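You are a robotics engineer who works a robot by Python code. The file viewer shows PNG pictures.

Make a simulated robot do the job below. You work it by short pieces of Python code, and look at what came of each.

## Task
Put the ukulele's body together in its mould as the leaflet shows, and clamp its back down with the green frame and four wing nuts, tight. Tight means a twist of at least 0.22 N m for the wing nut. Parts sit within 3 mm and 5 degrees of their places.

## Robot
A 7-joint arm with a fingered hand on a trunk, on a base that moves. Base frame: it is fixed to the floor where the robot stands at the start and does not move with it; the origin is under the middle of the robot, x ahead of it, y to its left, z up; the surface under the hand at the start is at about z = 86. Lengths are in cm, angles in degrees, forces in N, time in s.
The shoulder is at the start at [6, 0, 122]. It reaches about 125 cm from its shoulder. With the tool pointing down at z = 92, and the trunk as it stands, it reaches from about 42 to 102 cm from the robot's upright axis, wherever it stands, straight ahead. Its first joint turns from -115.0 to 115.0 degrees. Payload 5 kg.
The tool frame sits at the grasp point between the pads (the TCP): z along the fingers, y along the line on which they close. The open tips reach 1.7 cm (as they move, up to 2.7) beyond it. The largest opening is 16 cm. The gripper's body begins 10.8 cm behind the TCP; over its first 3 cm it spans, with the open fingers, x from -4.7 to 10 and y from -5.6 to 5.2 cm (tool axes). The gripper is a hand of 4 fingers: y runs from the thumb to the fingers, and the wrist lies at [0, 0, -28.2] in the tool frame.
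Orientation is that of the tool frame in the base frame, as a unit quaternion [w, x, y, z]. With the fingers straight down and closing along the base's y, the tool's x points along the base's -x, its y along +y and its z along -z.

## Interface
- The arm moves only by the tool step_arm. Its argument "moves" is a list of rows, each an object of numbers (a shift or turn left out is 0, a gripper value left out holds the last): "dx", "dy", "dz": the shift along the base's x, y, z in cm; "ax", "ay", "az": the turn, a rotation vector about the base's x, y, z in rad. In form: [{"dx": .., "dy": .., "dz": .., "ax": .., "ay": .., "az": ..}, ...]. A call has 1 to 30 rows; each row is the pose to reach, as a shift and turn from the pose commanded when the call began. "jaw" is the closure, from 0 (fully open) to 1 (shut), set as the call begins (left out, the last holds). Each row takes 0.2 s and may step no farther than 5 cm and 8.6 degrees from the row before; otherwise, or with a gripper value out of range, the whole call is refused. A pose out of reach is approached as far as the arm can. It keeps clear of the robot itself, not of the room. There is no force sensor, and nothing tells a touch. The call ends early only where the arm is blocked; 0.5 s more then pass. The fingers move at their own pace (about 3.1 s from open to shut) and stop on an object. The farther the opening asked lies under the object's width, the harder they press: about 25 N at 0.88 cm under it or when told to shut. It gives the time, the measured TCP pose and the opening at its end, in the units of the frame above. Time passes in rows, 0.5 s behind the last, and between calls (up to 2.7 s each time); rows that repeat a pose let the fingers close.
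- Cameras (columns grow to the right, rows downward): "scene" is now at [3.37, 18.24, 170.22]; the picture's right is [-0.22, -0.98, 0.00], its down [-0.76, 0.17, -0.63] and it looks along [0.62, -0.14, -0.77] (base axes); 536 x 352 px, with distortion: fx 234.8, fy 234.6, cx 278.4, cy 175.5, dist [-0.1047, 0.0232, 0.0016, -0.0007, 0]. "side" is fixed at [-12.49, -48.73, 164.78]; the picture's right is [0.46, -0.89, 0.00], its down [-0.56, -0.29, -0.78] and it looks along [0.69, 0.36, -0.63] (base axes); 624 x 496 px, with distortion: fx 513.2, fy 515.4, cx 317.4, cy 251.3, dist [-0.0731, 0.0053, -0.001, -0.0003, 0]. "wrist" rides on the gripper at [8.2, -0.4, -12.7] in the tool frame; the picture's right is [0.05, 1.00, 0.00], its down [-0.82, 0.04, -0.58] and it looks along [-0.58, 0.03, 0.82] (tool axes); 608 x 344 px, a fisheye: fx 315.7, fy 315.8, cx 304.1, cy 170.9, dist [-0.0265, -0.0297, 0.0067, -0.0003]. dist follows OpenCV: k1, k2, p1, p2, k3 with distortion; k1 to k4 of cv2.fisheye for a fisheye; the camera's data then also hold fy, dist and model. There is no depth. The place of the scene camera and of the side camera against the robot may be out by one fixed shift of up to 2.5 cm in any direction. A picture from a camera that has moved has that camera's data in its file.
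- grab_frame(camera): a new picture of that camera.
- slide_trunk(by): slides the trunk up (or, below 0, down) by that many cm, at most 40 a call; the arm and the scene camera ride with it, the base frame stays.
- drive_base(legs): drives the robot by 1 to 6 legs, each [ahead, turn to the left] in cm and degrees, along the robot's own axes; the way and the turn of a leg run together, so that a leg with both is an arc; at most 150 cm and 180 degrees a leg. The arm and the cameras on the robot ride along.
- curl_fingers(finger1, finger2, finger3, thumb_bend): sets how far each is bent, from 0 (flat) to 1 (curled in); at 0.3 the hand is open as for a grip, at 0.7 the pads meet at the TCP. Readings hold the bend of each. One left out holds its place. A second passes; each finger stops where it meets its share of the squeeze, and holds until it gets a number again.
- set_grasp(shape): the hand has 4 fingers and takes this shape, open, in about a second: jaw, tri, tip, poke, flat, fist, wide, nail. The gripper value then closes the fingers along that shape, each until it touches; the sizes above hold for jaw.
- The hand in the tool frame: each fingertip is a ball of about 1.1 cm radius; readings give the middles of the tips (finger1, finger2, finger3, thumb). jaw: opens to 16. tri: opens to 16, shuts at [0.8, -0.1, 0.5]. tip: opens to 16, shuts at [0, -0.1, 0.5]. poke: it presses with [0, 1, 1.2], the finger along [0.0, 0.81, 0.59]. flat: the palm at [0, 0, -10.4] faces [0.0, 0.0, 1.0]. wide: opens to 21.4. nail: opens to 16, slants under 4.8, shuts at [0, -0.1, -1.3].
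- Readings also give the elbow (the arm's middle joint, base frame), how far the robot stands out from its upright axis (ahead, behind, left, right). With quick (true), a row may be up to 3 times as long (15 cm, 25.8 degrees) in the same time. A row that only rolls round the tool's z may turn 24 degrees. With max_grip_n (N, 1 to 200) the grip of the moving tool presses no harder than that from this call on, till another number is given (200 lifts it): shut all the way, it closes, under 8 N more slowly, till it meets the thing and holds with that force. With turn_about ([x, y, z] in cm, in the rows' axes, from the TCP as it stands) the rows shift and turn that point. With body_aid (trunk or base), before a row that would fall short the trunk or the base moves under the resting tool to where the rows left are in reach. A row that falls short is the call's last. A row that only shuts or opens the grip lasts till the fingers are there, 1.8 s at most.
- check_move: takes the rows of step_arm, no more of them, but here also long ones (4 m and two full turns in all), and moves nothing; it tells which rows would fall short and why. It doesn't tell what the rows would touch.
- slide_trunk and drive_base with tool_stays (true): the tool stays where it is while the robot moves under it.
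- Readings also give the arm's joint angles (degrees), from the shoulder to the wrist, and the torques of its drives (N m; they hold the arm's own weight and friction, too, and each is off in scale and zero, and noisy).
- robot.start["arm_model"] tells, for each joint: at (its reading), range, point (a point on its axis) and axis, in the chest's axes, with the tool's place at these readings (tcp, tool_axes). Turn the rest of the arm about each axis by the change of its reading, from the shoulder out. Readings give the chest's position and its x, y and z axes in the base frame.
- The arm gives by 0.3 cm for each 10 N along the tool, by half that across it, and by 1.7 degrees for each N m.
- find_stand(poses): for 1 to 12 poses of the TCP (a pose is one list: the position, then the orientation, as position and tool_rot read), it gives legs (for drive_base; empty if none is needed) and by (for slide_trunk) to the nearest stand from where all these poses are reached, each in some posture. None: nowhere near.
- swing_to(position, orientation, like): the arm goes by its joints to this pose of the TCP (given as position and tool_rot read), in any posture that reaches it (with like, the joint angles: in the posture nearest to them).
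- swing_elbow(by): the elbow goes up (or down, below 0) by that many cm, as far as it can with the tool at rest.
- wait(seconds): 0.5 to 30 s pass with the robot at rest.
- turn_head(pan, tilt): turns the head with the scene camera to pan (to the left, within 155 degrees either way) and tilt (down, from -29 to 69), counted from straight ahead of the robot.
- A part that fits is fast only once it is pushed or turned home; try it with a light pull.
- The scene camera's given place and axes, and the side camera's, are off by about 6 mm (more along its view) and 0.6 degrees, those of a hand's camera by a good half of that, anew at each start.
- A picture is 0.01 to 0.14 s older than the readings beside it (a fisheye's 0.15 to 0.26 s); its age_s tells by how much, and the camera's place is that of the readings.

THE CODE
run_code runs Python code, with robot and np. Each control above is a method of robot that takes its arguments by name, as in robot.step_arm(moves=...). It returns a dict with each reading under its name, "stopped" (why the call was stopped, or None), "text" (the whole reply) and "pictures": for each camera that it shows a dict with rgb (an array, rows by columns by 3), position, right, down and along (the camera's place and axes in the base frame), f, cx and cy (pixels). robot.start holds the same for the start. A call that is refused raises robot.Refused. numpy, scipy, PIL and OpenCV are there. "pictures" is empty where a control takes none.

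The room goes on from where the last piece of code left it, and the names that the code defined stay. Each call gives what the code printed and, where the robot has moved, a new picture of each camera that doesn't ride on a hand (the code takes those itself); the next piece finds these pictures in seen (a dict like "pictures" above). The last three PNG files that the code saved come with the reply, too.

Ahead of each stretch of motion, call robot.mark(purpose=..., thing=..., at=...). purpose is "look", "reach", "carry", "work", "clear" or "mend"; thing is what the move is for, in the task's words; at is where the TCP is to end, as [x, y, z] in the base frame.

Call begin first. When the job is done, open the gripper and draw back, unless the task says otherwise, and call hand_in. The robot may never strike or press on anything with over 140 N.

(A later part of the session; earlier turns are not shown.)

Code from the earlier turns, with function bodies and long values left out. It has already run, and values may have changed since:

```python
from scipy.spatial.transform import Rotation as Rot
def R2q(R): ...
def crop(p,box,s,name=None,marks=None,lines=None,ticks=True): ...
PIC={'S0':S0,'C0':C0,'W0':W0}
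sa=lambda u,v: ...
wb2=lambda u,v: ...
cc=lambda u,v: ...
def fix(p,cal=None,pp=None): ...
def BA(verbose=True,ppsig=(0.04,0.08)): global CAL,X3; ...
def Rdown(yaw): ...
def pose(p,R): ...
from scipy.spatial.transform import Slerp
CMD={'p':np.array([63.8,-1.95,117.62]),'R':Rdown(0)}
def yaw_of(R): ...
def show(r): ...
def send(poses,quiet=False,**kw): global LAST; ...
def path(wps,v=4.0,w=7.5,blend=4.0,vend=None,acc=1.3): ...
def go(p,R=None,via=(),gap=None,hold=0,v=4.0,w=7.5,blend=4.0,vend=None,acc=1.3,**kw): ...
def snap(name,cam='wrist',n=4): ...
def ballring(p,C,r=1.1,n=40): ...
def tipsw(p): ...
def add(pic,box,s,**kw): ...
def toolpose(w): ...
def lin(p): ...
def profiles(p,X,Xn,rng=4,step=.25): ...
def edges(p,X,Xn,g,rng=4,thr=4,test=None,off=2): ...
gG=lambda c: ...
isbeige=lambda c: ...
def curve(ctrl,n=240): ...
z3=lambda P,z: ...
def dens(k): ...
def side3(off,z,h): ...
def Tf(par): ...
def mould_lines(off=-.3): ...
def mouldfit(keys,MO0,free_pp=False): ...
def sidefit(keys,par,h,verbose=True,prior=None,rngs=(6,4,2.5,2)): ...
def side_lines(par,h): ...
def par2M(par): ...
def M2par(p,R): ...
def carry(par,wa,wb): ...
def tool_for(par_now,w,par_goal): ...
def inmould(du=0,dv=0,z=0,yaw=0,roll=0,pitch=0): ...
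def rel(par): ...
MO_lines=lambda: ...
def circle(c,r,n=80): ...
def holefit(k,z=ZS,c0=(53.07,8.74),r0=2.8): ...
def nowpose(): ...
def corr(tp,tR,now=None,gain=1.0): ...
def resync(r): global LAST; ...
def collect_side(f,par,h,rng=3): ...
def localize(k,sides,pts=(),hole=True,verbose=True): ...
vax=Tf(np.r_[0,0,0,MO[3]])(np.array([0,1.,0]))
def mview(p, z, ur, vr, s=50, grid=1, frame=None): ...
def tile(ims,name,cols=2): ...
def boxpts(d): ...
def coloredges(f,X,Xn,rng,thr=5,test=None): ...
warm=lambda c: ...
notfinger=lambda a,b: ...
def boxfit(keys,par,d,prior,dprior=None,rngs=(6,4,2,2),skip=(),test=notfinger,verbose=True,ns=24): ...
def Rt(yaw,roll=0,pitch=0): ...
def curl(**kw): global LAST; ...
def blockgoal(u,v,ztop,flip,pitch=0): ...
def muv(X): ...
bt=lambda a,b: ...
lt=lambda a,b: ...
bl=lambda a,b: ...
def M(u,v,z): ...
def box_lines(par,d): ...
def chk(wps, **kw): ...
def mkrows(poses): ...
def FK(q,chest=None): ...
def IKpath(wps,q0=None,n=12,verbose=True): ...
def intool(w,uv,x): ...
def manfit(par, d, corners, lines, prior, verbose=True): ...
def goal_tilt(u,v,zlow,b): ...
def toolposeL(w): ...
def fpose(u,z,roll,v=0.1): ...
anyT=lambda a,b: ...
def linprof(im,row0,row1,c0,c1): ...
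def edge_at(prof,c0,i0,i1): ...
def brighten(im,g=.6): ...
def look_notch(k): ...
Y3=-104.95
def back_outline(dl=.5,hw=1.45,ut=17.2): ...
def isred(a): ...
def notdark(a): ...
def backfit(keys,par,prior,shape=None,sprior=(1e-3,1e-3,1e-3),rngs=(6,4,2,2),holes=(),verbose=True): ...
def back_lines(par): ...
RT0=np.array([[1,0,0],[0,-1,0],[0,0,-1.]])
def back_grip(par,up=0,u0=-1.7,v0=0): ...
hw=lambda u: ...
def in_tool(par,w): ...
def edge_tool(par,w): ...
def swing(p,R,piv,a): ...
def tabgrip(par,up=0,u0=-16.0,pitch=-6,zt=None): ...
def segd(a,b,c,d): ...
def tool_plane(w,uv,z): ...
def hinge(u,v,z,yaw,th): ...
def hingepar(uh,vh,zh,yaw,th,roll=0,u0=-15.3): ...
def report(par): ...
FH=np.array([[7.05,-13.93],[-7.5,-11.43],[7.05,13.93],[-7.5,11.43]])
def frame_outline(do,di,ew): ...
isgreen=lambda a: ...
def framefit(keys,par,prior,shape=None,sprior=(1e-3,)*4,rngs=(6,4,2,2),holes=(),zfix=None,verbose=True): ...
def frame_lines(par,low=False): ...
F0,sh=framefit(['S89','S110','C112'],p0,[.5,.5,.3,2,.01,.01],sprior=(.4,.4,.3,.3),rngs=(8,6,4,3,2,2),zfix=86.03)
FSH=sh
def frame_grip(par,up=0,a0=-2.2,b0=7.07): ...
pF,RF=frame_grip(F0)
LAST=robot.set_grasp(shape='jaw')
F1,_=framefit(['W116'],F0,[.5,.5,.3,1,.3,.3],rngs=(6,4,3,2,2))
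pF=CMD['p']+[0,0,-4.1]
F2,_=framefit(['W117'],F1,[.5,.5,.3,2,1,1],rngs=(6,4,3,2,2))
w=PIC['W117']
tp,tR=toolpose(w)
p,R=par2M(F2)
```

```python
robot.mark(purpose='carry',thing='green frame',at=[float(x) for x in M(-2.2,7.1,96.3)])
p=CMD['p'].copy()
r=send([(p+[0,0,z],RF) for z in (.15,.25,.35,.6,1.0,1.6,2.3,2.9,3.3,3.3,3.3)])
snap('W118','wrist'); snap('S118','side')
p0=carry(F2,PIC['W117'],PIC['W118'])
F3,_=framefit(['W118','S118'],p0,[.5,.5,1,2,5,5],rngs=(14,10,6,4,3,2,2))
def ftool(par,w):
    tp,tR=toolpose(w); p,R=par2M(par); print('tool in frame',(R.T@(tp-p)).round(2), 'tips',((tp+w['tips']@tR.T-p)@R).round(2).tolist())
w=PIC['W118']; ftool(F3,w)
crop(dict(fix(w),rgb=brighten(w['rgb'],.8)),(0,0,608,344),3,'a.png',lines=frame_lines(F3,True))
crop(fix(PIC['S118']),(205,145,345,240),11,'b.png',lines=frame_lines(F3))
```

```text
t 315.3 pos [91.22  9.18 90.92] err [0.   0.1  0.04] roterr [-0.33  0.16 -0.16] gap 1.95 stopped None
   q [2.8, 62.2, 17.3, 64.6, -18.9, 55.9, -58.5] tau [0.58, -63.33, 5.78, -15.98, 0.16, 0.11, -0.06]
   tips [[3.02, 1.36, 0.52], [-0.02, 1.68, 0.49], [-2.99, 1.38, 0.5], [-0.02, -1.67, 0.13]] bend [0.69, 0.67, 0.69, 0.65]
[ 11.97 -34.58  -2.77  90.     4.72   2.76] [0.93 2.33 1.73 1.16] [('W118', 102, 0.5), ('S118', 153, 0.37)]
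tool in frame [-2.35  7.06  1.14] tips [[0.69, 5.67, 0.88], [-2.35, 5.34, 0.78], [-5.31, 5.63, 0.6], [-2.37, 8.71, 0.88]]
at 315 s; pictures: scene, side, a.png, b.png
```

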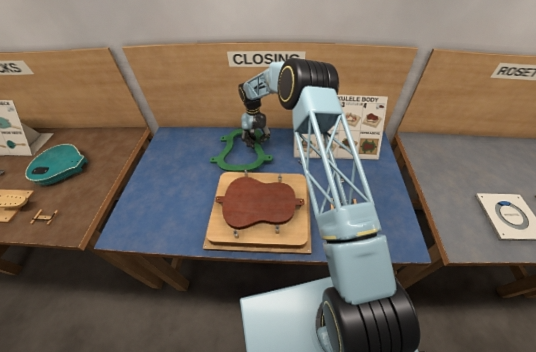

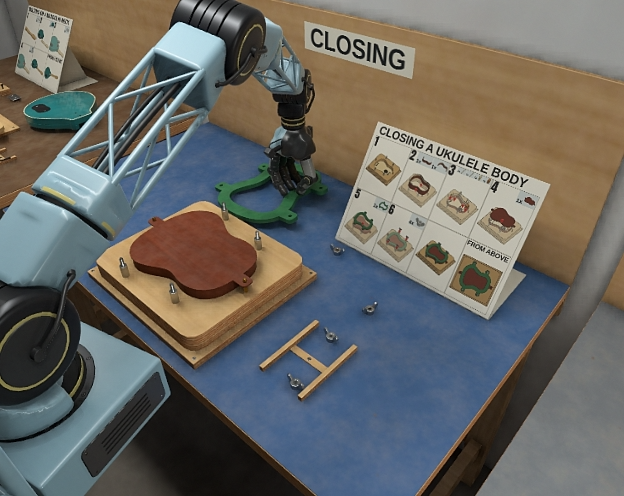

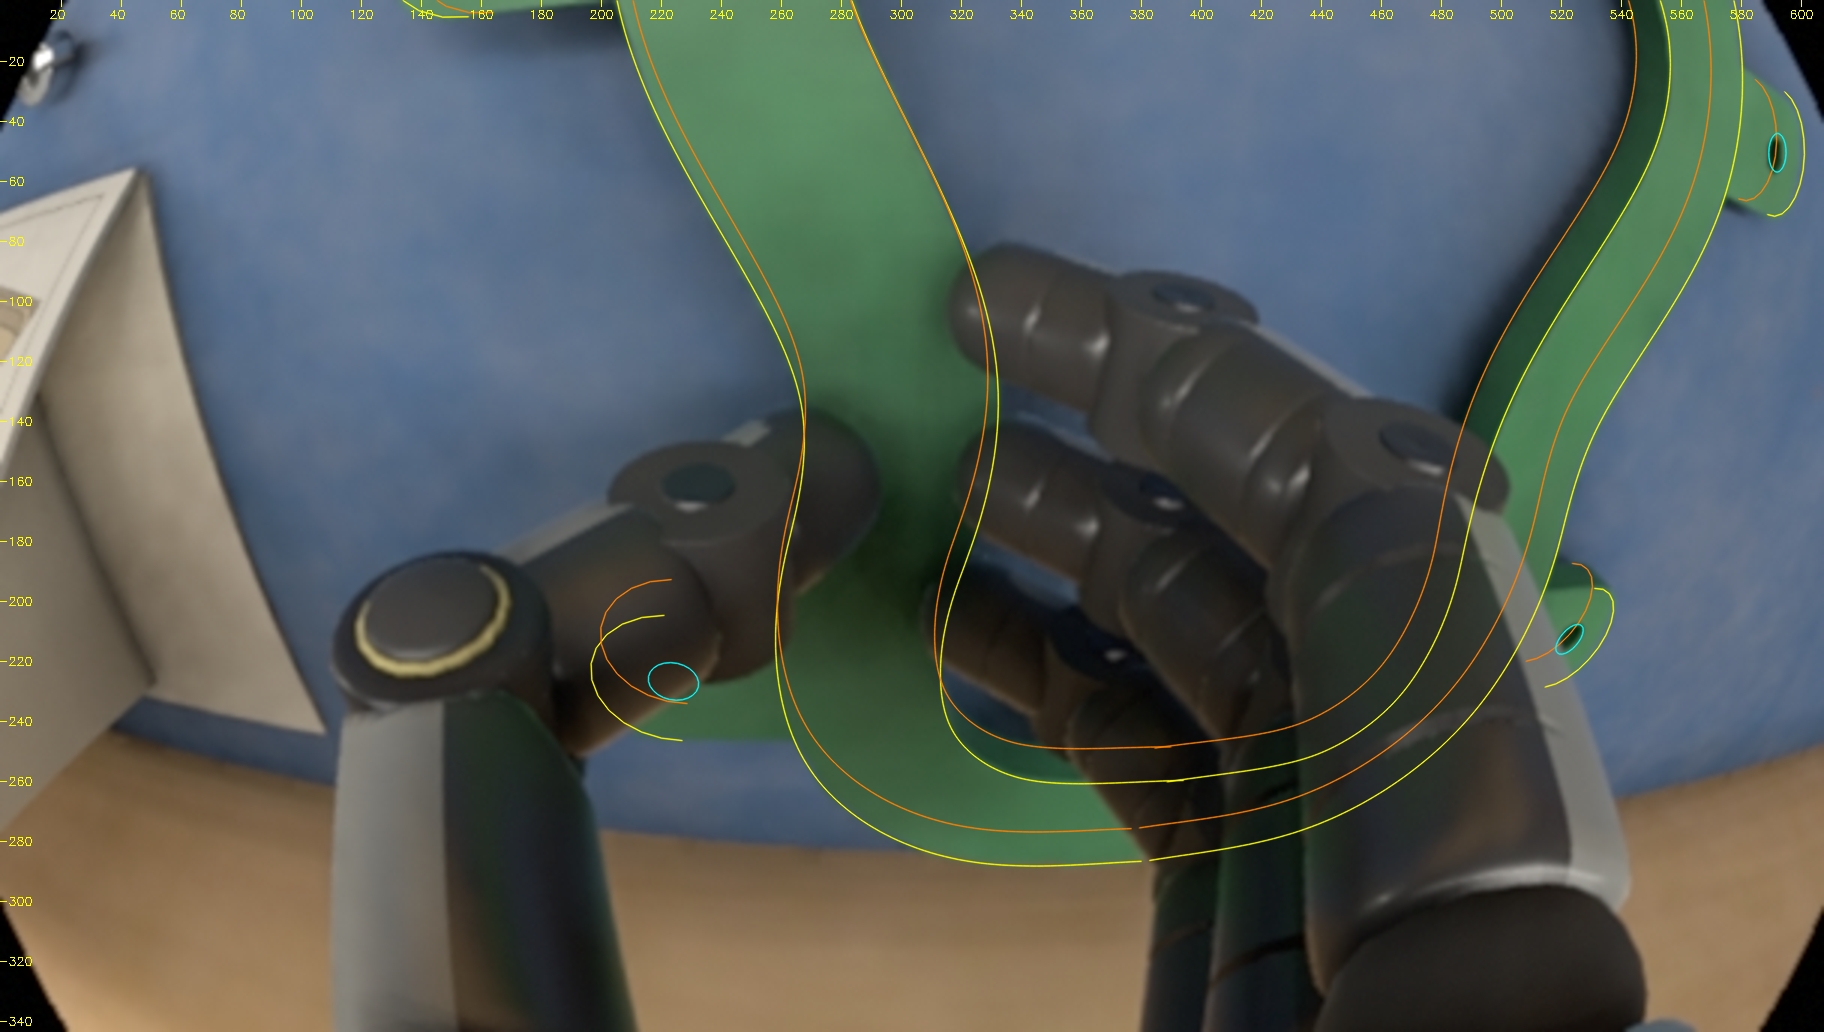

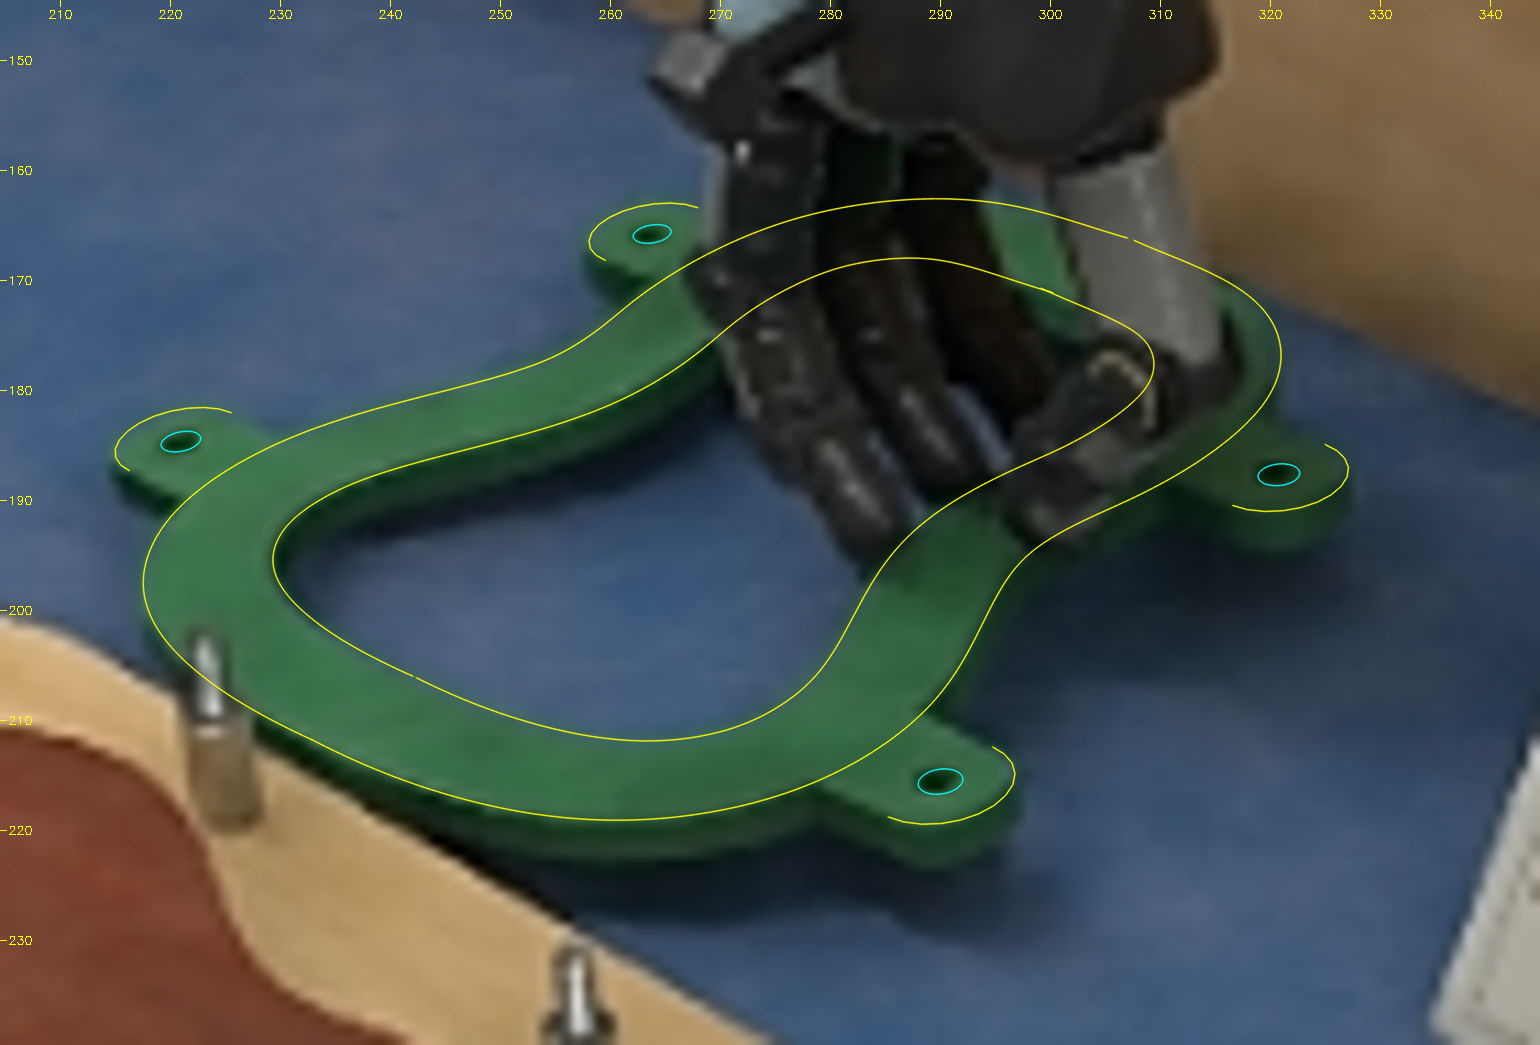

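```python
p,R=par2M(F3); g=p+R@np.array([-2.3,7.1,0])
G=F3.copy(); G[4]=0; G[5]=0; G[:3]=0; G[:3]=g-Tf(G)(np.array([-2.3,7.1,0]))
pt,Rt_=tool_for(F3,PIC['W118'],G); print(pt-CMD['p'],np.degrees(Rot.from_matrix(Rt_@CMD['R'].T).as_rotvec()))
r=go(pt,Rt_,v=1,w=1.5,acc=.3,hold=2)
snap('W119','wrist'); snap('S119','side')
p0=carry(F3,PIC['W118'],PIC['W119'])
F4,_=framefit(['W119','S119'],p0,[.5,.5,1,2,5,5],rngs=(14,10,6,4,3,2,2))
w=PIC['W119']; ftool(F4,w)
crop(dict(fix(w),rgb=brighten(w['rgb'],.8)),(0,0,608,344),2,'a.png',lines=frame_lines(F4,True))
crop(fix(PIC['S119']),(205,145,345,240),11,'b.png',lines=frame_lines(F4))
```

```text
[ 0.03 -0.25 -0.04] [ 5.06  1.62 -0.04]
t 317.2 pos [91.39  8.97 90.77] err [ 0.14  0.14 -0.07] roterr [-0.09  0.17 -0.13] gap 1.95 stopped None
   q [6.1, 63.4, 20.6, 63.4, -15.9, 57.0, -62.3] tau [0.35, -64.3, 6.55, -15.21, 0.23, -0.09, 0.07]
   tips [[3.02, 1.39, 0.64], [0.01, 1.8, 0.57], [-2.99, 1.38, 0.5], [-0.02, -1.67, 0.13]] bend [0.68, 0.67, 0.69, 0.65]
[ 12.   -34.63  -2.74  90.01   3.68   2.54] [0.93 2.33 1.73 1.16] [('W119', 97, 0.56), ('S119', 144, 0.46)]
tool in frame [-2.39  7.18  1.33] tips [[0.67, 5.73, 1.18], [-2.34, 5.31, 1.03], [-5.33, 5.71, 0.76], [-2.39, 8.81, 0.97]]
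at 317 s; pictures: scene, side, a.png, b.png
```

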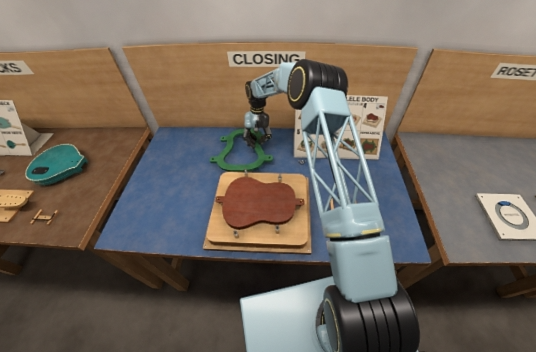

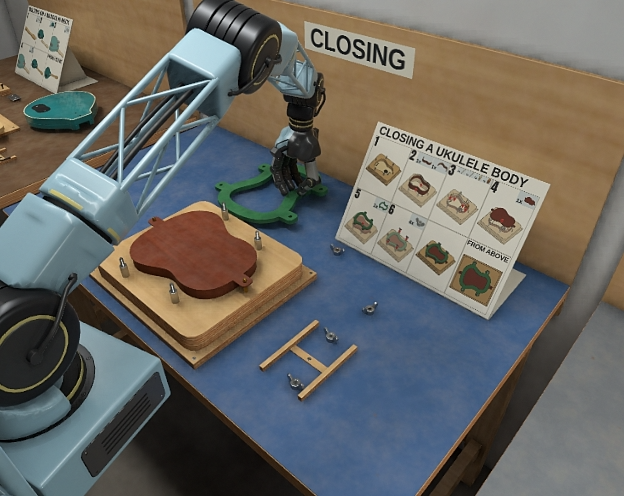

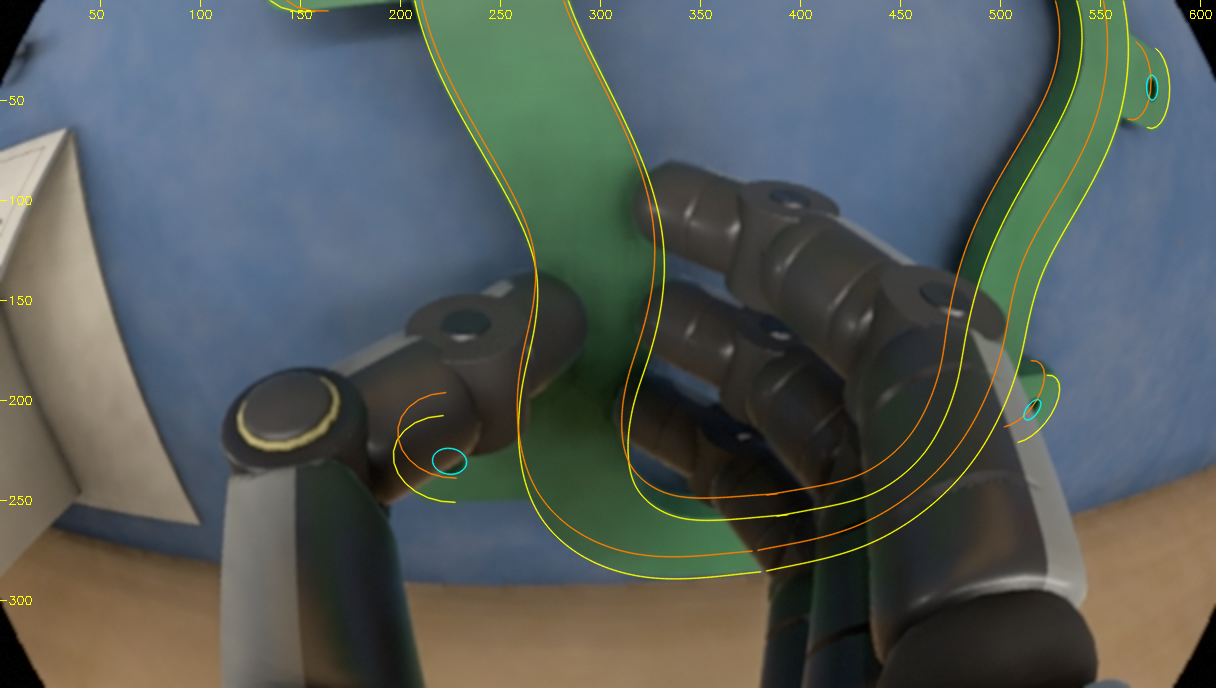

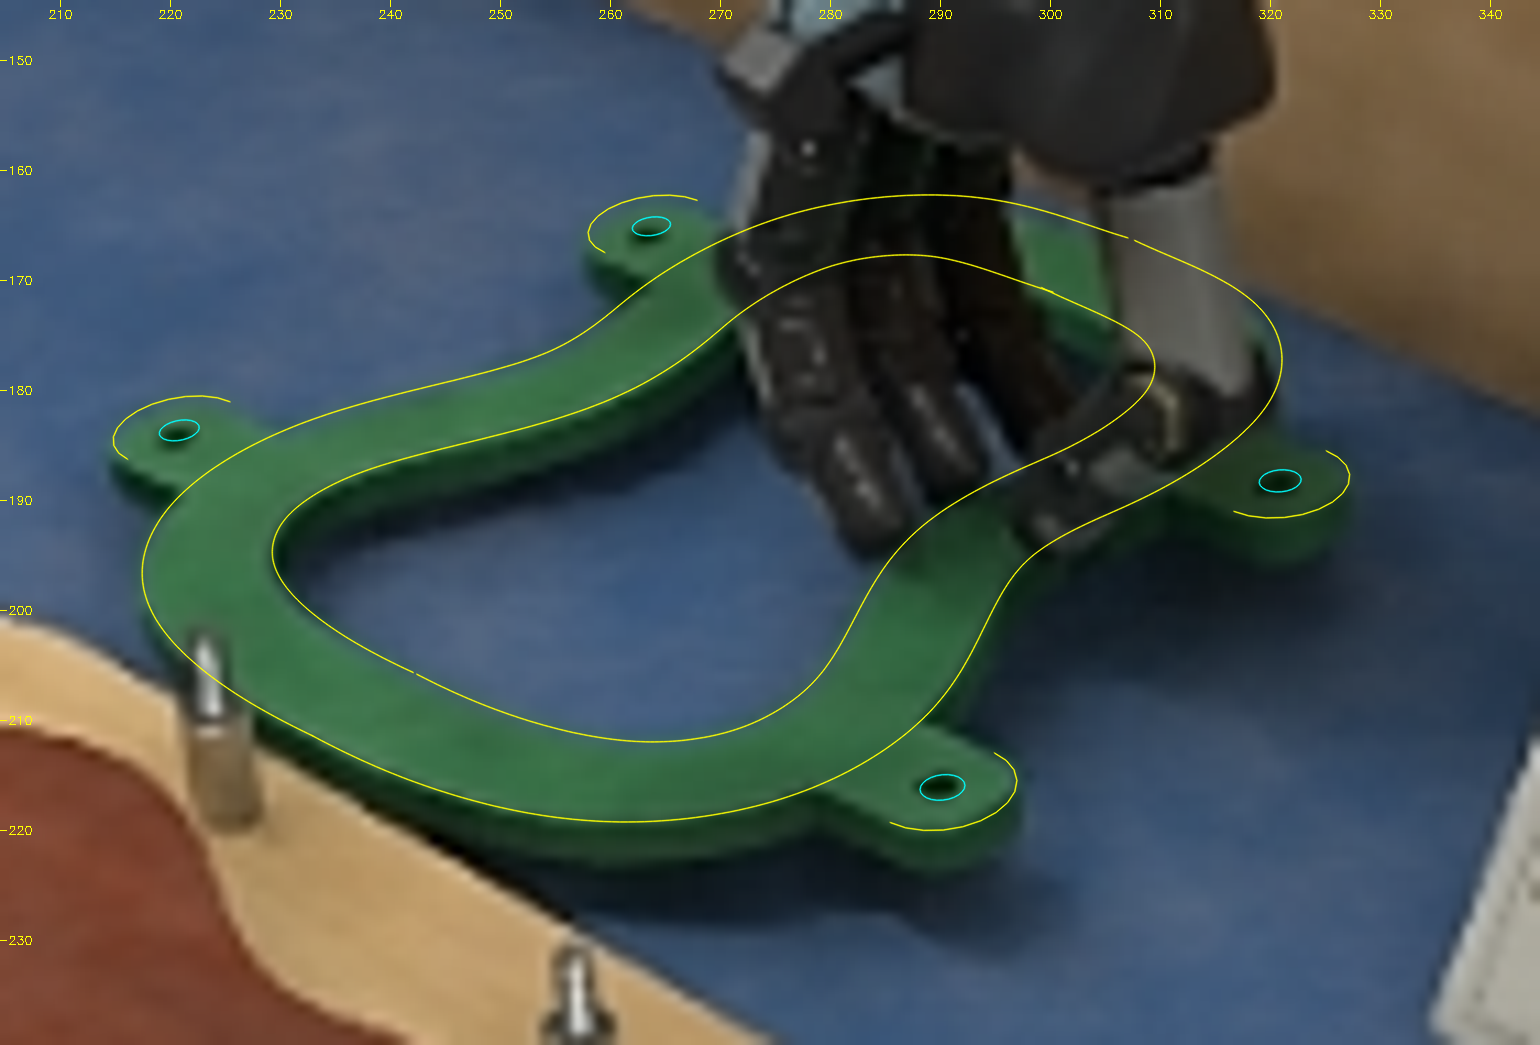

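```python
Of,_,_=frame_outline(*FSH[:3]); a_max=side3(-FSH[0],0,1)[:,0].max(); a_min=side3(-FSH[0],0,1)[:,0].min(); print(a_max,a_min)
def fpar(pt_frame,world,yaw,roll,pitch):
    par=np.array([0,0,0,75.05+yaw,roll,pitch],float); par[:3]=world-Tf(par)(np.array(pt_frame,float)); return par
th=np.degrees(np.arcsin(5.74/(a_max-1.1-a_min))); print(th)
LE=fpar([a_max-1.1,0,-1.2],M(11.7,-16,91.77),90,0,-th)
def clr(par):
    B=Tf(par)(np.vstack([side3(-FSH[0],-1.2,1),side3(-FSH[0],-1.2,-1),np.c_[FH*[1,1.12],[-1.2]*4]])); Q=np.array([muv(x) for x in B]); m=Q[:,1]>-16.2
    return round(B[:,2].min()-86.03,2),(round(B[m,2].min()-91.77,2) if m.any() else None),round(np.hypot(Q[:,0]-6.99,Q[:,1]+13.93).min()-.8,2)
A=LE.copy(); A[5]=-th-1; A[:3]+=-4.0*vax+[0,0,.65]
Bq=LE.copy(); Bq[5]=-th-1; Bq[:3]+=[0,0,.65]
for P in (A,Bq,LE): print(rel(P).round(2),clr(P))
wps=[tool_for(F4,PIC['W119'],P) for P in (A,Bq)]
off=CMD['p']-toolpose(PIC['W119'])[0]; dR=CMD['R']@toolpose(PIC['W119'])[1].T
wps=[(p+off,dR@R) for p,R in wps]
print([muv(p).round(2) for p,R in wps],muv(CMD['p']))
_=chk(wps)
```

```text
14.372758394722801 -14.358767637353761
11.989576071328786
[ 11.7  -33.23  -0.93  90.     0.   -12.99] (np.float64(0.41), None, np.float64(4.5))
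[ 11.7  -29.23  -0.93  90.     0.   -12.99] (np.float64(0.41), np.float64(0.85), np.float64(0.55))
[ 11.7  -29.23  -1.58  90.     0.   -11.99] (np.float64(-0.0), np.float64(-0.03), np.float64(0.52))
[array([  4.54, -35.83,  91.51]), array([  4.54, -31.83,  91.51])] [  4.94 -36.9   90.84]
2 every row is in reach
fingertips at the last pose, as now bent (base frame): [[83.7, 11.9, 92.1], [86.6, 11.6, 91.3], [89.3, 10.5, 90.3], [85.7, 8.2, 91.2]]
at 317 s; pictures: scene, side
```

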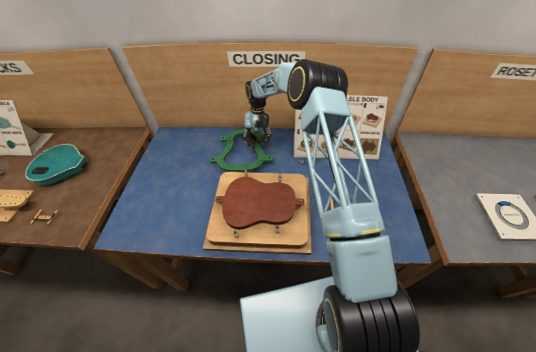

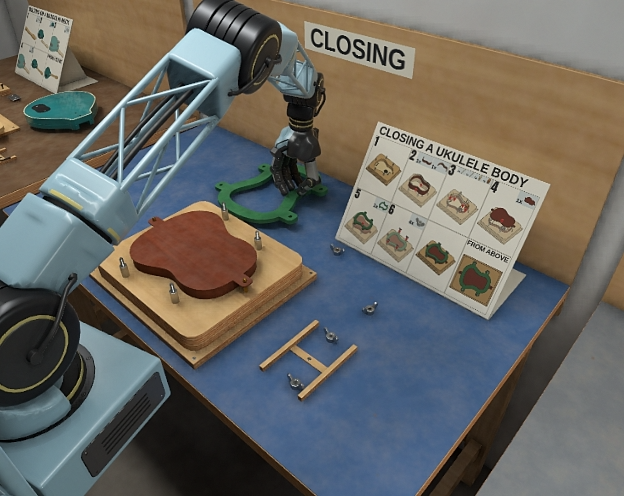

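```python
robot.mark(purpose='mend',thing='green frame',at=[float(x) for x in wps[1][0]-[0,0,.6]])
r=go(*wps[0],v=.8,w=2.0,acc=.25,hold=2)
snap('W120','wrist'); snap('S120','side')
F5,_=framefit(['W120','S120'],A,[.5,.5,1,2,5,5],rngs=(14,10,6,4,3,2,2))
w=PIC['W120']; ftool(F5,w); print(clr(F5))
crop(dict(fix(w),rgb=brighten(w['rgb'],.8)),(0,0,608,344),2,'a.png',lines=frame_lines(F5,True))
crop(fix(PIC['S120']),(195,145,345,240),11,'b.png',lines=frame_lines(F5))
```

```text
t 320.1 pos [90.09  8.7  91.51] err [-0.02 -0.02 -0.  ] roterr [ 0.15  0.11 -0.08] gap 1.55 stopped None
   q [7.7, 72.2, 24.6, 46.4, -9.9, 78.8, -67.3] tau [0.24, -66.2, 6.9, -14.61, 0.35, 0.66, -0.04]
   tips [[2.93, 0.62, 0.23], [-0.02, 0.97, 0.3], [-2.95, 1.73, 0.59], [-0.04, -1.3, 0.01]] bend [0.72, 0.71, 0.67, 0.67]
[ 12.34 -33.54  -2.88  86.3    6.07  -1.01] [0.93 2.33 1.73 1.16] [('W120', 75, 0.44), ('S120', 154, 0.43)]
tool in frame [-2.78  7.94  1.85] tips [[0.1, 7.58, 2.64], [-2.68, 6.93, 1.8], [-5.36, 5.84, 0.87], [-2.85, 9.2, 1.51]]
(np.float64(0.15), None, np.float64(4.65))
at 320 s; pictures: scene, side, a.png, b.png
```

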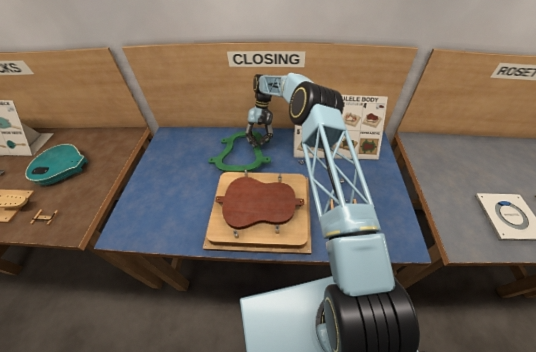

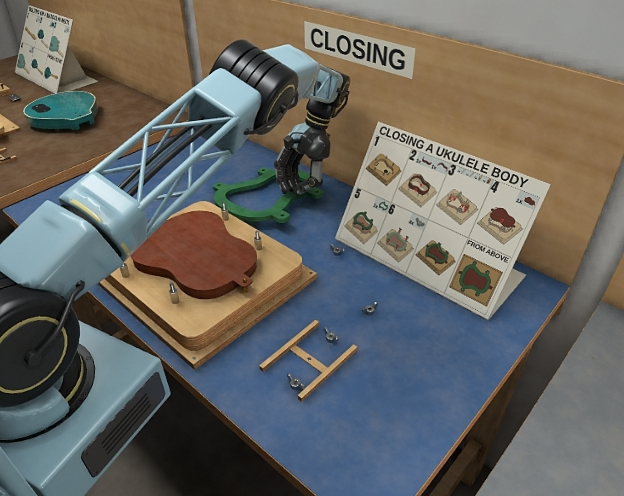

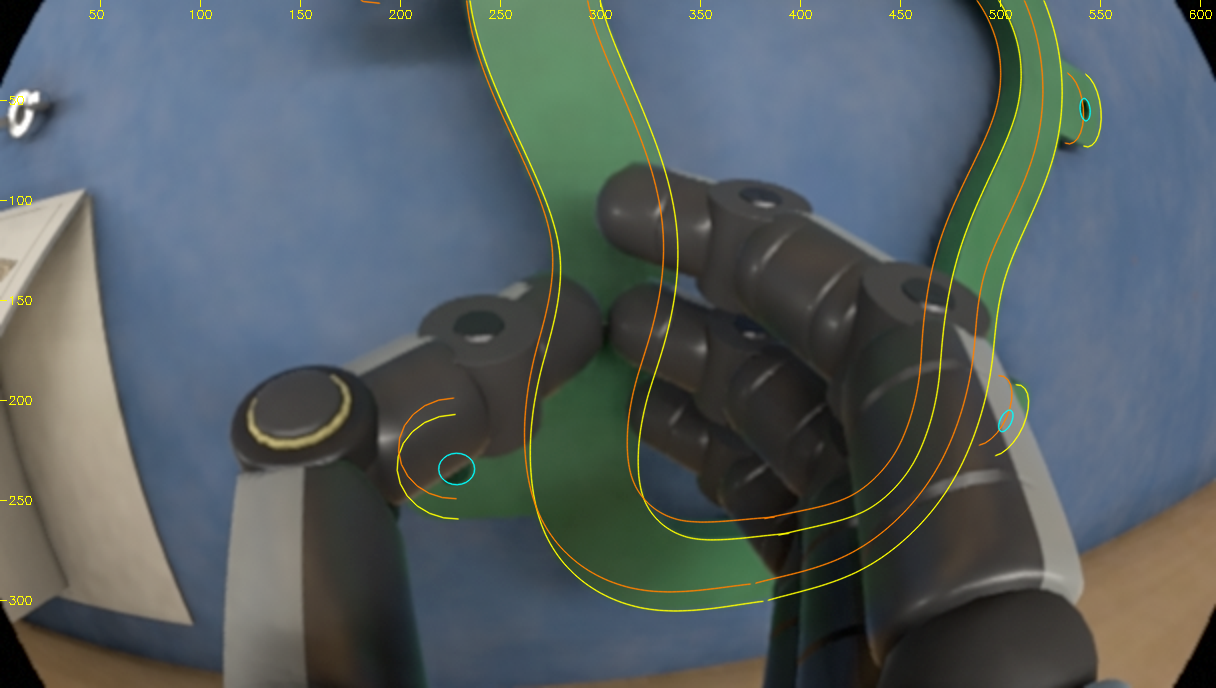

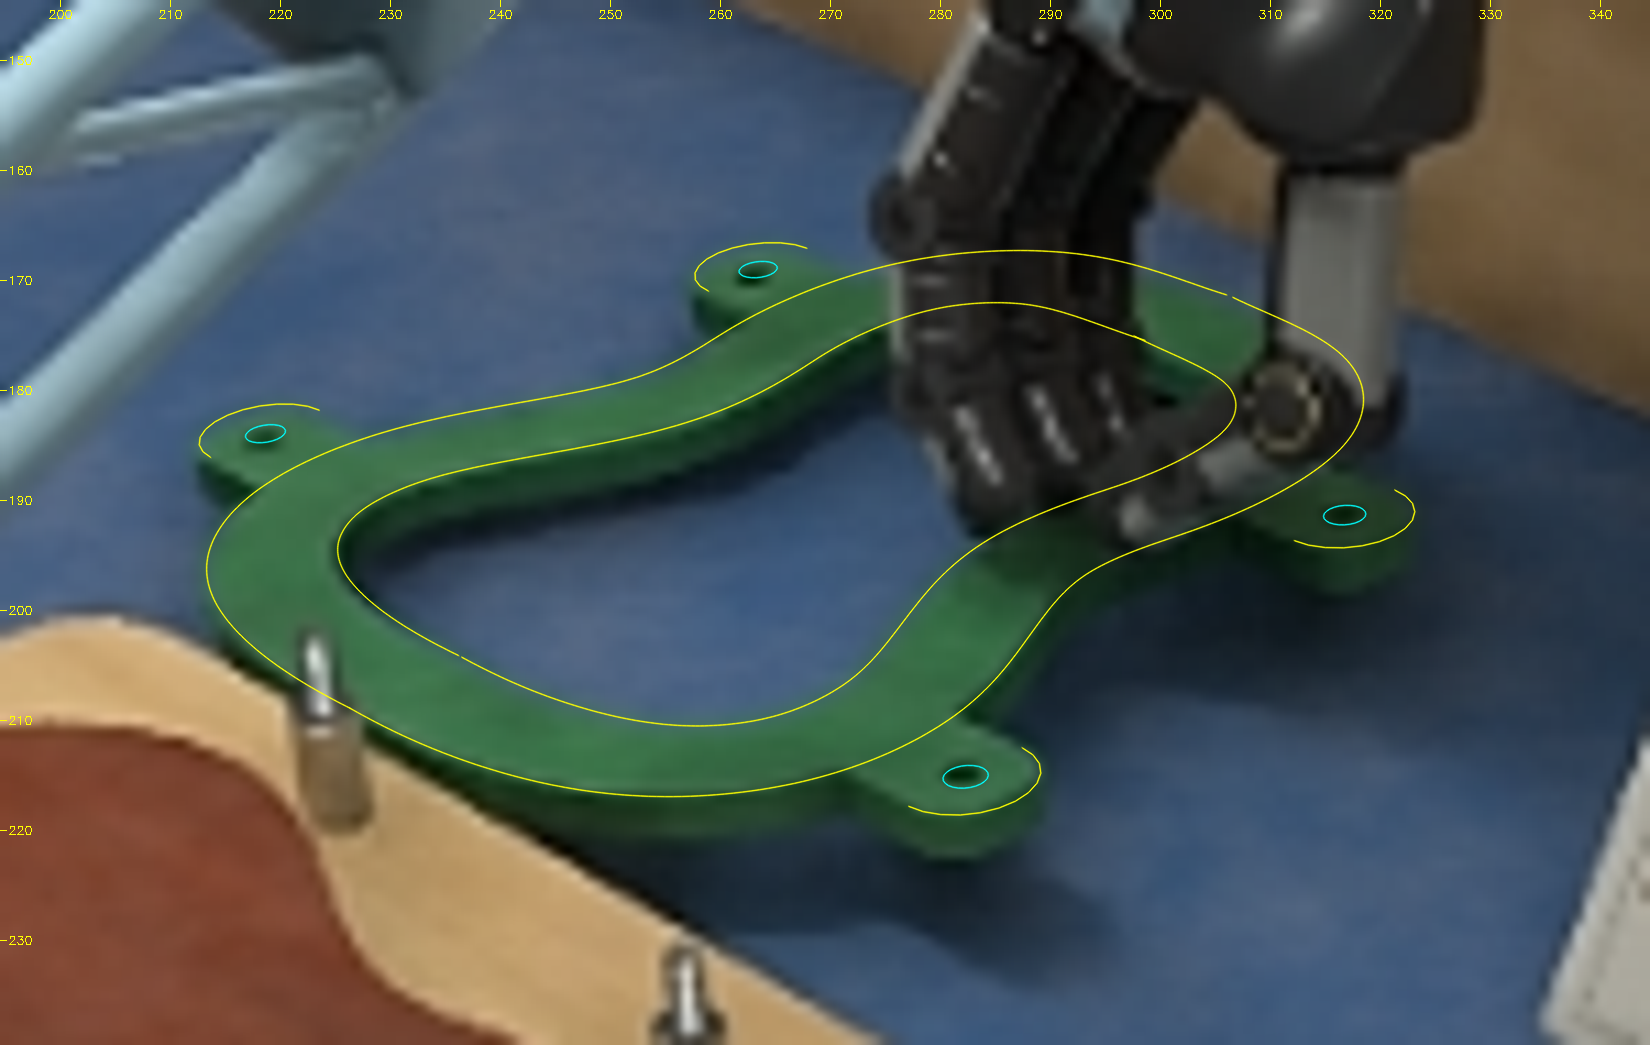

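```python
p,R=par2M(F5); g=p+R@np.array([-4.0,7.3,0]); print(g)
Rn=Slerp([0,1],Rot.from_matrix([CMD['R'],RF]))(.4).as_matrix(); D=Rn@CMD['R'].T
gn=g.copy(); gn[2]=87.3
pn=gn+D@(CMD['p']-g); print(pn-CMD['p'])
robot.mark(purpose='mend',thing='green frame',at=[float(x) for x in pn])
r=go(pn,Rn,v=.6,w=2,acc=.3,vend=.15,hold=1)
r=send([(CMD['p'],CMD['R'])]*3,jaw=1-6/16)
snap('W121','wrist'); snap('S121','side')
p0=F5.copy(); p0[2]=87.19; p0[4]=p0[5]=0
F6,_=framefit(['W121','S121'],p0,[.5,.5,.1,2,.3,.3],rngs=(14,10,6,4,3,2,2))
w=PIC['W121']; ftool(F6,w)
crop(dict(fix(w),rgb=brighten(w['rgb'],.8)),(0,0,608,344),2,'a.png',lines=frame_lines(F6,True))
crop(fix(PIC['S121']),(195,145,345,240),11,'b.png',lines=frame_lines(F6))
```

```text
[91.39  8.68 89.59]
[-0.2   0.15 -2.46]
t 322.4 pos [89.97  9.14 89.26] err [0.06 0.27 0.2 ] roterr [ 0.14 -0.46  0.37] gap 0.02 stopped None
   q [6.7, 68.0, 22.1, 56.8, -13.3, 66.2, -64.9] tau [2.35, -57.42, 3.28, -11.83, -0.35, 0.37, -0.04]
   tips [[3.04, -0.14, 0.17], [0.02, 1.12, 0.64], [-3.04, -0.13, 0.21], [-0.01, -0.58, 0.21]] bend [0.75, 0.7, 0.74, 0.71]
t 324.0 pos [89.98  8.93 88.91] err [ 0.07  0.06 -0.15] roterr [0.19 0.11 0.18] gap 6.03 stopped None
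   q [6.8, 68.5, 22.1, 56.2, -13.2, 66.9, -64.9] tau [0.05, -63.59, 5.95, -14.4, 0.28, 0.19, -0.03]
   tips [[3.05, 3.98, 0.54], [0.03, 4.01, 0.63], [-3.02, 4.11, 0.62], [-0.04, -4.11, 0.36]] bend [0.55, 0.55, 0.55, 0.55]
[ 12.1  -33.4   -4.6   85.25  -0.37  -0.36] [0.93 2.33 1.73 1.16] [('W121', 126, 0.46), ('S121', 212, 0.28)]
tool in frame [-2.67  7.28  1.83] tips [[0.69, 3.54, 2.2], [-2.24, 3.25, 1.54], [-5.22, 2.9, 0.98], [-2.92, 11.34, 1.15]]
at 324 s; pictures: scene, side, a.png, b.png
```

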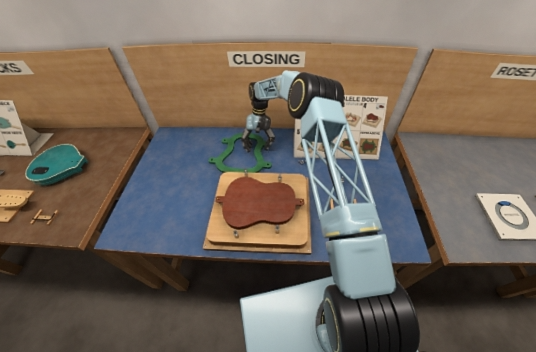

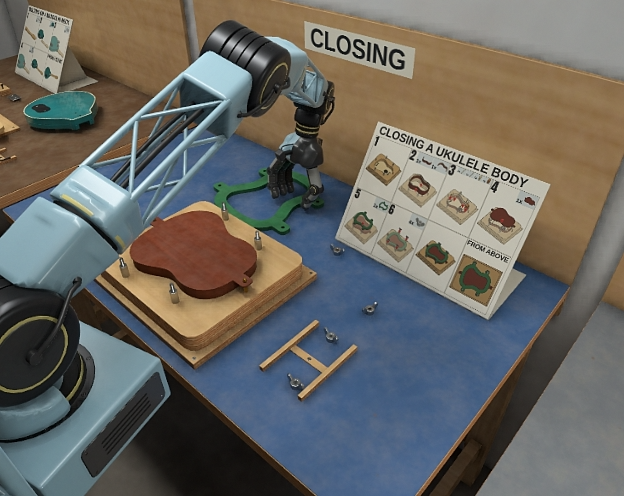

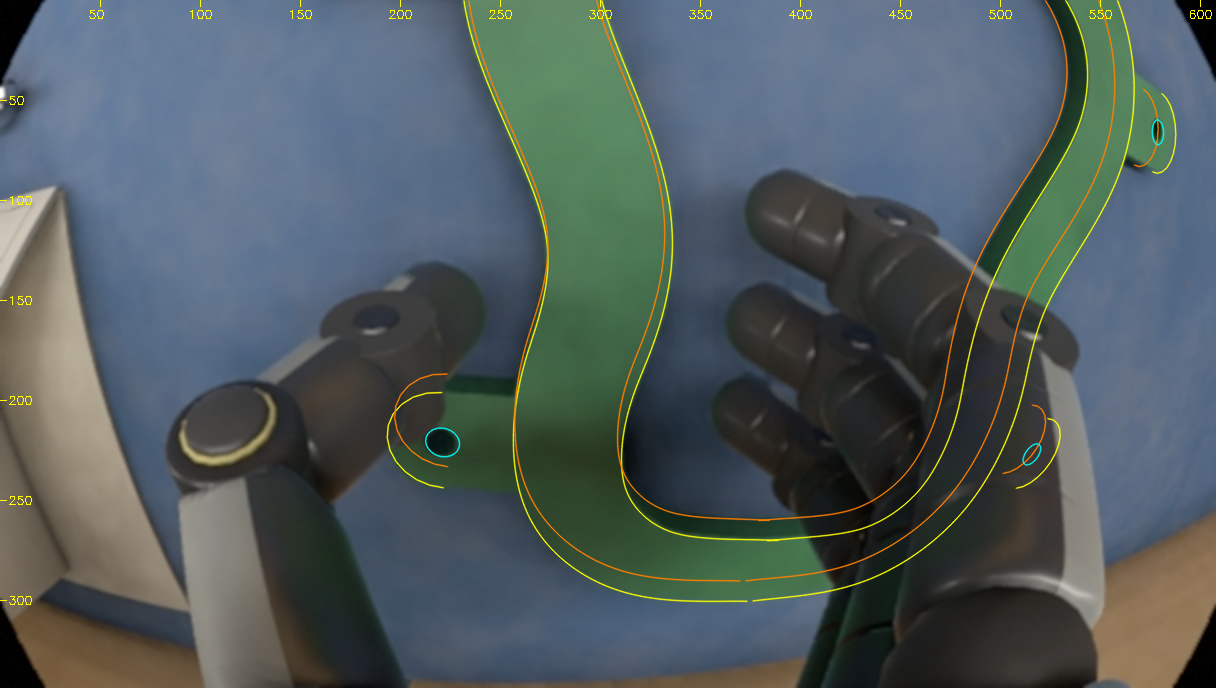

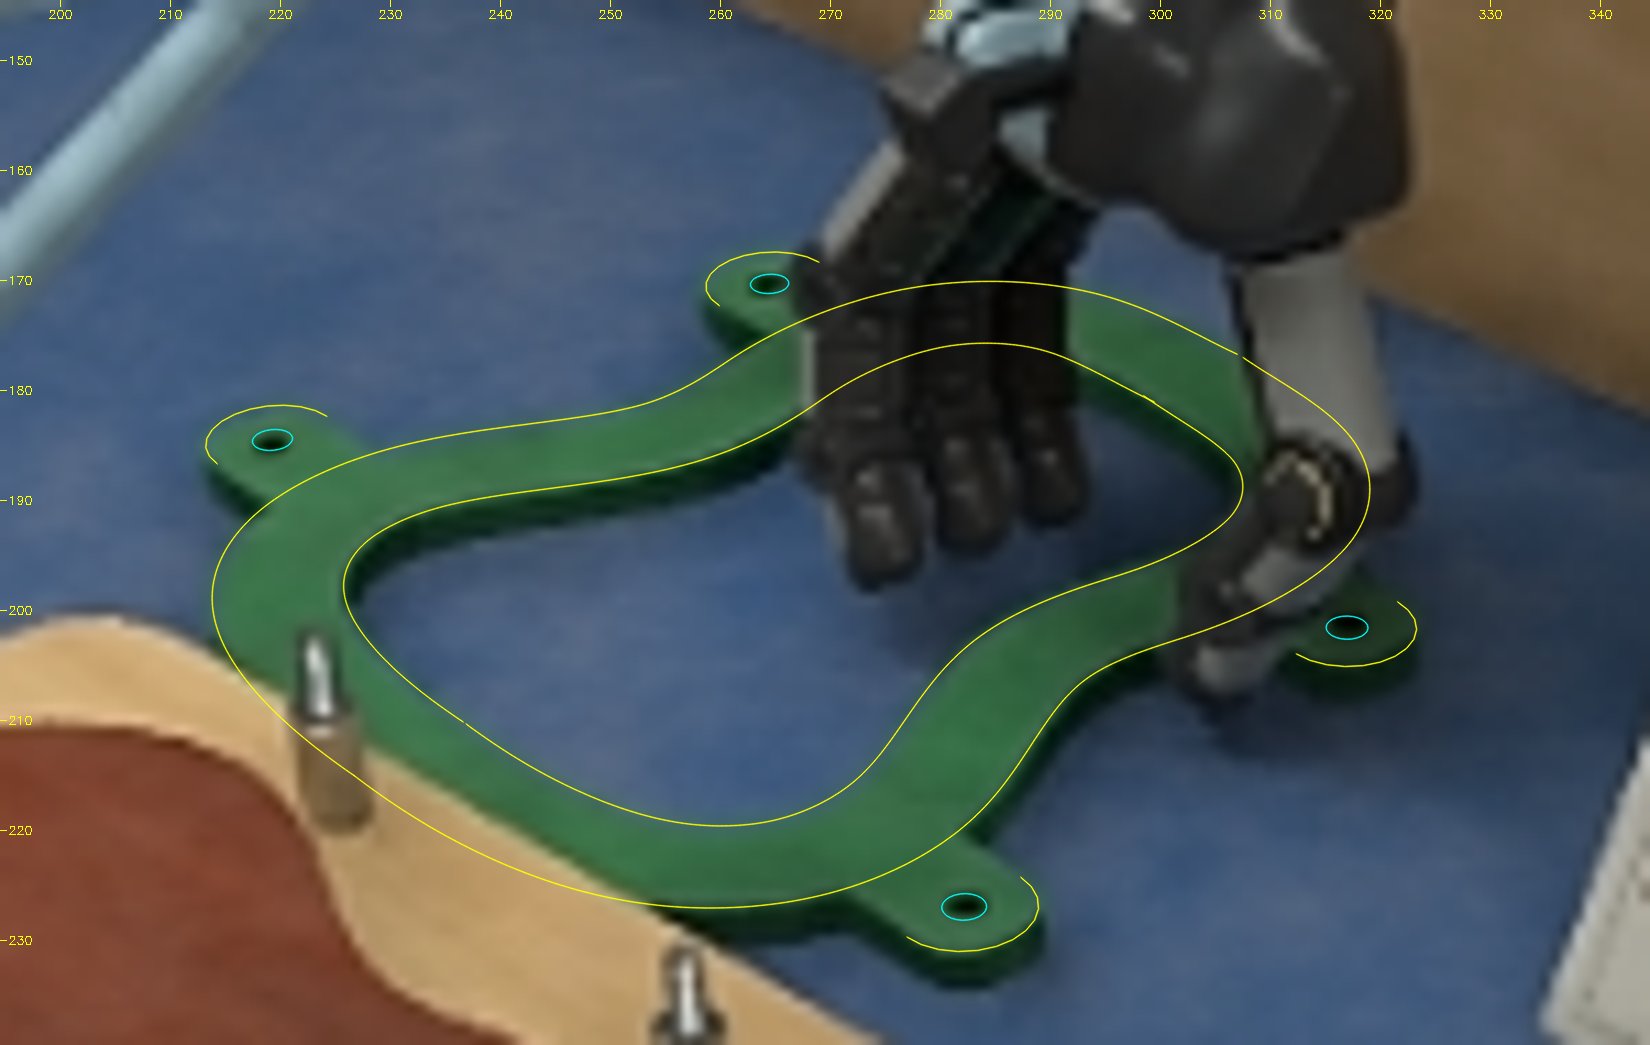

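```python
Ii=side3(FSH[1],0,1); n=Ii[Ii[:,0]<-8]; t=Ii[Ii[:,0]>8]
print([round(float(np.interp(b,np.sort(n[:,1]),n[np.argsort(n[:,1]),0])),2) for b in (0,1.5,3,3.5)],[round(float(np.interp(b,np.sort(t[:,1]),t[np.argsort(t[:,1]),0])),2) for b in (0,1.5,3)])
RIN=Rot.from_euler('z',-90,degrees=True).as_matrix()@RT0
def frame_in(par,up=0,a0=0.0):
    p,R=par2M(par); return p+R@np.array([a0,0,.4+up]),R@RIN
P=F6.copy(); P[4]=P[5]=0; P[2]=87.2
pI,RI=frame_in(P,a0=-.05); print(muv(pI),RI.round(2),Rt(-109.7).round(2))
robot.mark(purpose='reach',thing='green frame',at=[float(x) for x in pI])
_=chk([(CMD['p']+[0,0,3],CMD['R']),(pI+[0,0,5],RI),(pI,RI)])
r=go(pI+[0,0,5.0],RI,via=[(CMD['p']+[0,0,3.0],CMD['R'])],v=3,w=8,blend=1.5,gap=16)
LAST=robot.set_grasp(shape='wide'); show(LAST)
snap('W122','wrist')
F7,_=framefit(['W122'],P,[.5,.5,.2,1,.3,.3],rngs=(6,4,3,2,2))
w=PIC['W122']; ftool(F7,w)
crop(dict(fix(w),rgb=brighten(w['rgb'],.8)),(0,0,608,344),2,'a.png',lines=frame_lines(F7,True))
```

```text
[-11.09, -11.0, -10.86, -10.76] [11.1, 11.09, 10.98]
[ 12.1  -33.45  87.6 ] [[ 0.34  0.94  0.  ]
 [ 0.94 -0.34  0.  ]
 [ 0.    0.   -1.  ]] [[ 0.34  0.94  0.  ]
 [ 0.94 -0.34  0.  ]
 [ 0.    0.   -1.  ]]
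5 every row is in reach
fingertips at the last pose, as now bent (base frame): [[94.6, 18.1, 87.0], [93.5, 15.3, 87.0], [92.6, 12.5, 87.0], [85.8, 18.1, 87.2]]
t 327.7 pos [89.74 16.75 92.57] err [-0.03  0.12 -0.03] roterr [ 0.35  0.1  -0.09] gap 15.99 stopped None
   q [-11.9, 59.5, -1.9, 65.8, 2.4, 54.9, 29.6] tau [0.58, -61.88, 0.58, -16.75, -0.08, -0.22, -0.05]
   tips [[2.95, 9.06, 0.53], [0.01, 9.17, 0.6], [-3.0, 9.07, 0.61], [-0.06, -9.35, 0.37]] bend [0.3, 0.3, 0.3, 0.3]
t 328.6 pos [89.74 16.74 92.59] err [-0.03  0.11 -0.01] roterr [0.35 0.1  0.07] gap 21.24 stopped None
   q [-11.9, 59.5, -1.8, 65.8, 2.4, 54.8, 29.5] tau [0.8, -61.53, 0.39, -16.01, -0.12, -0.2, -0.03]
   tips [[3.06, 11.75, -1.12], [-0.05, 11.77, -1.17], [-2.97, 11.69, -1.04], [-0.01, -11.77, -1.52]] bend [0.09, 0.09, 0.09, 0.0]
[ 12.14 -33.44  -4.46  85.43   0.26  -0.39] [0.93 2.33 1.73 1.16] [('W122', 228, 0.52)]
tool in frame [0.14 0.05 5.33] tips [[-11.61, -2.97, 6.52], [-11.63, 0.14, 6.54], [-11.54, 3.06, 6.38], [11.91, 0.05, 6.81]]
at 329 s; pictures: scene, side, a.png
```

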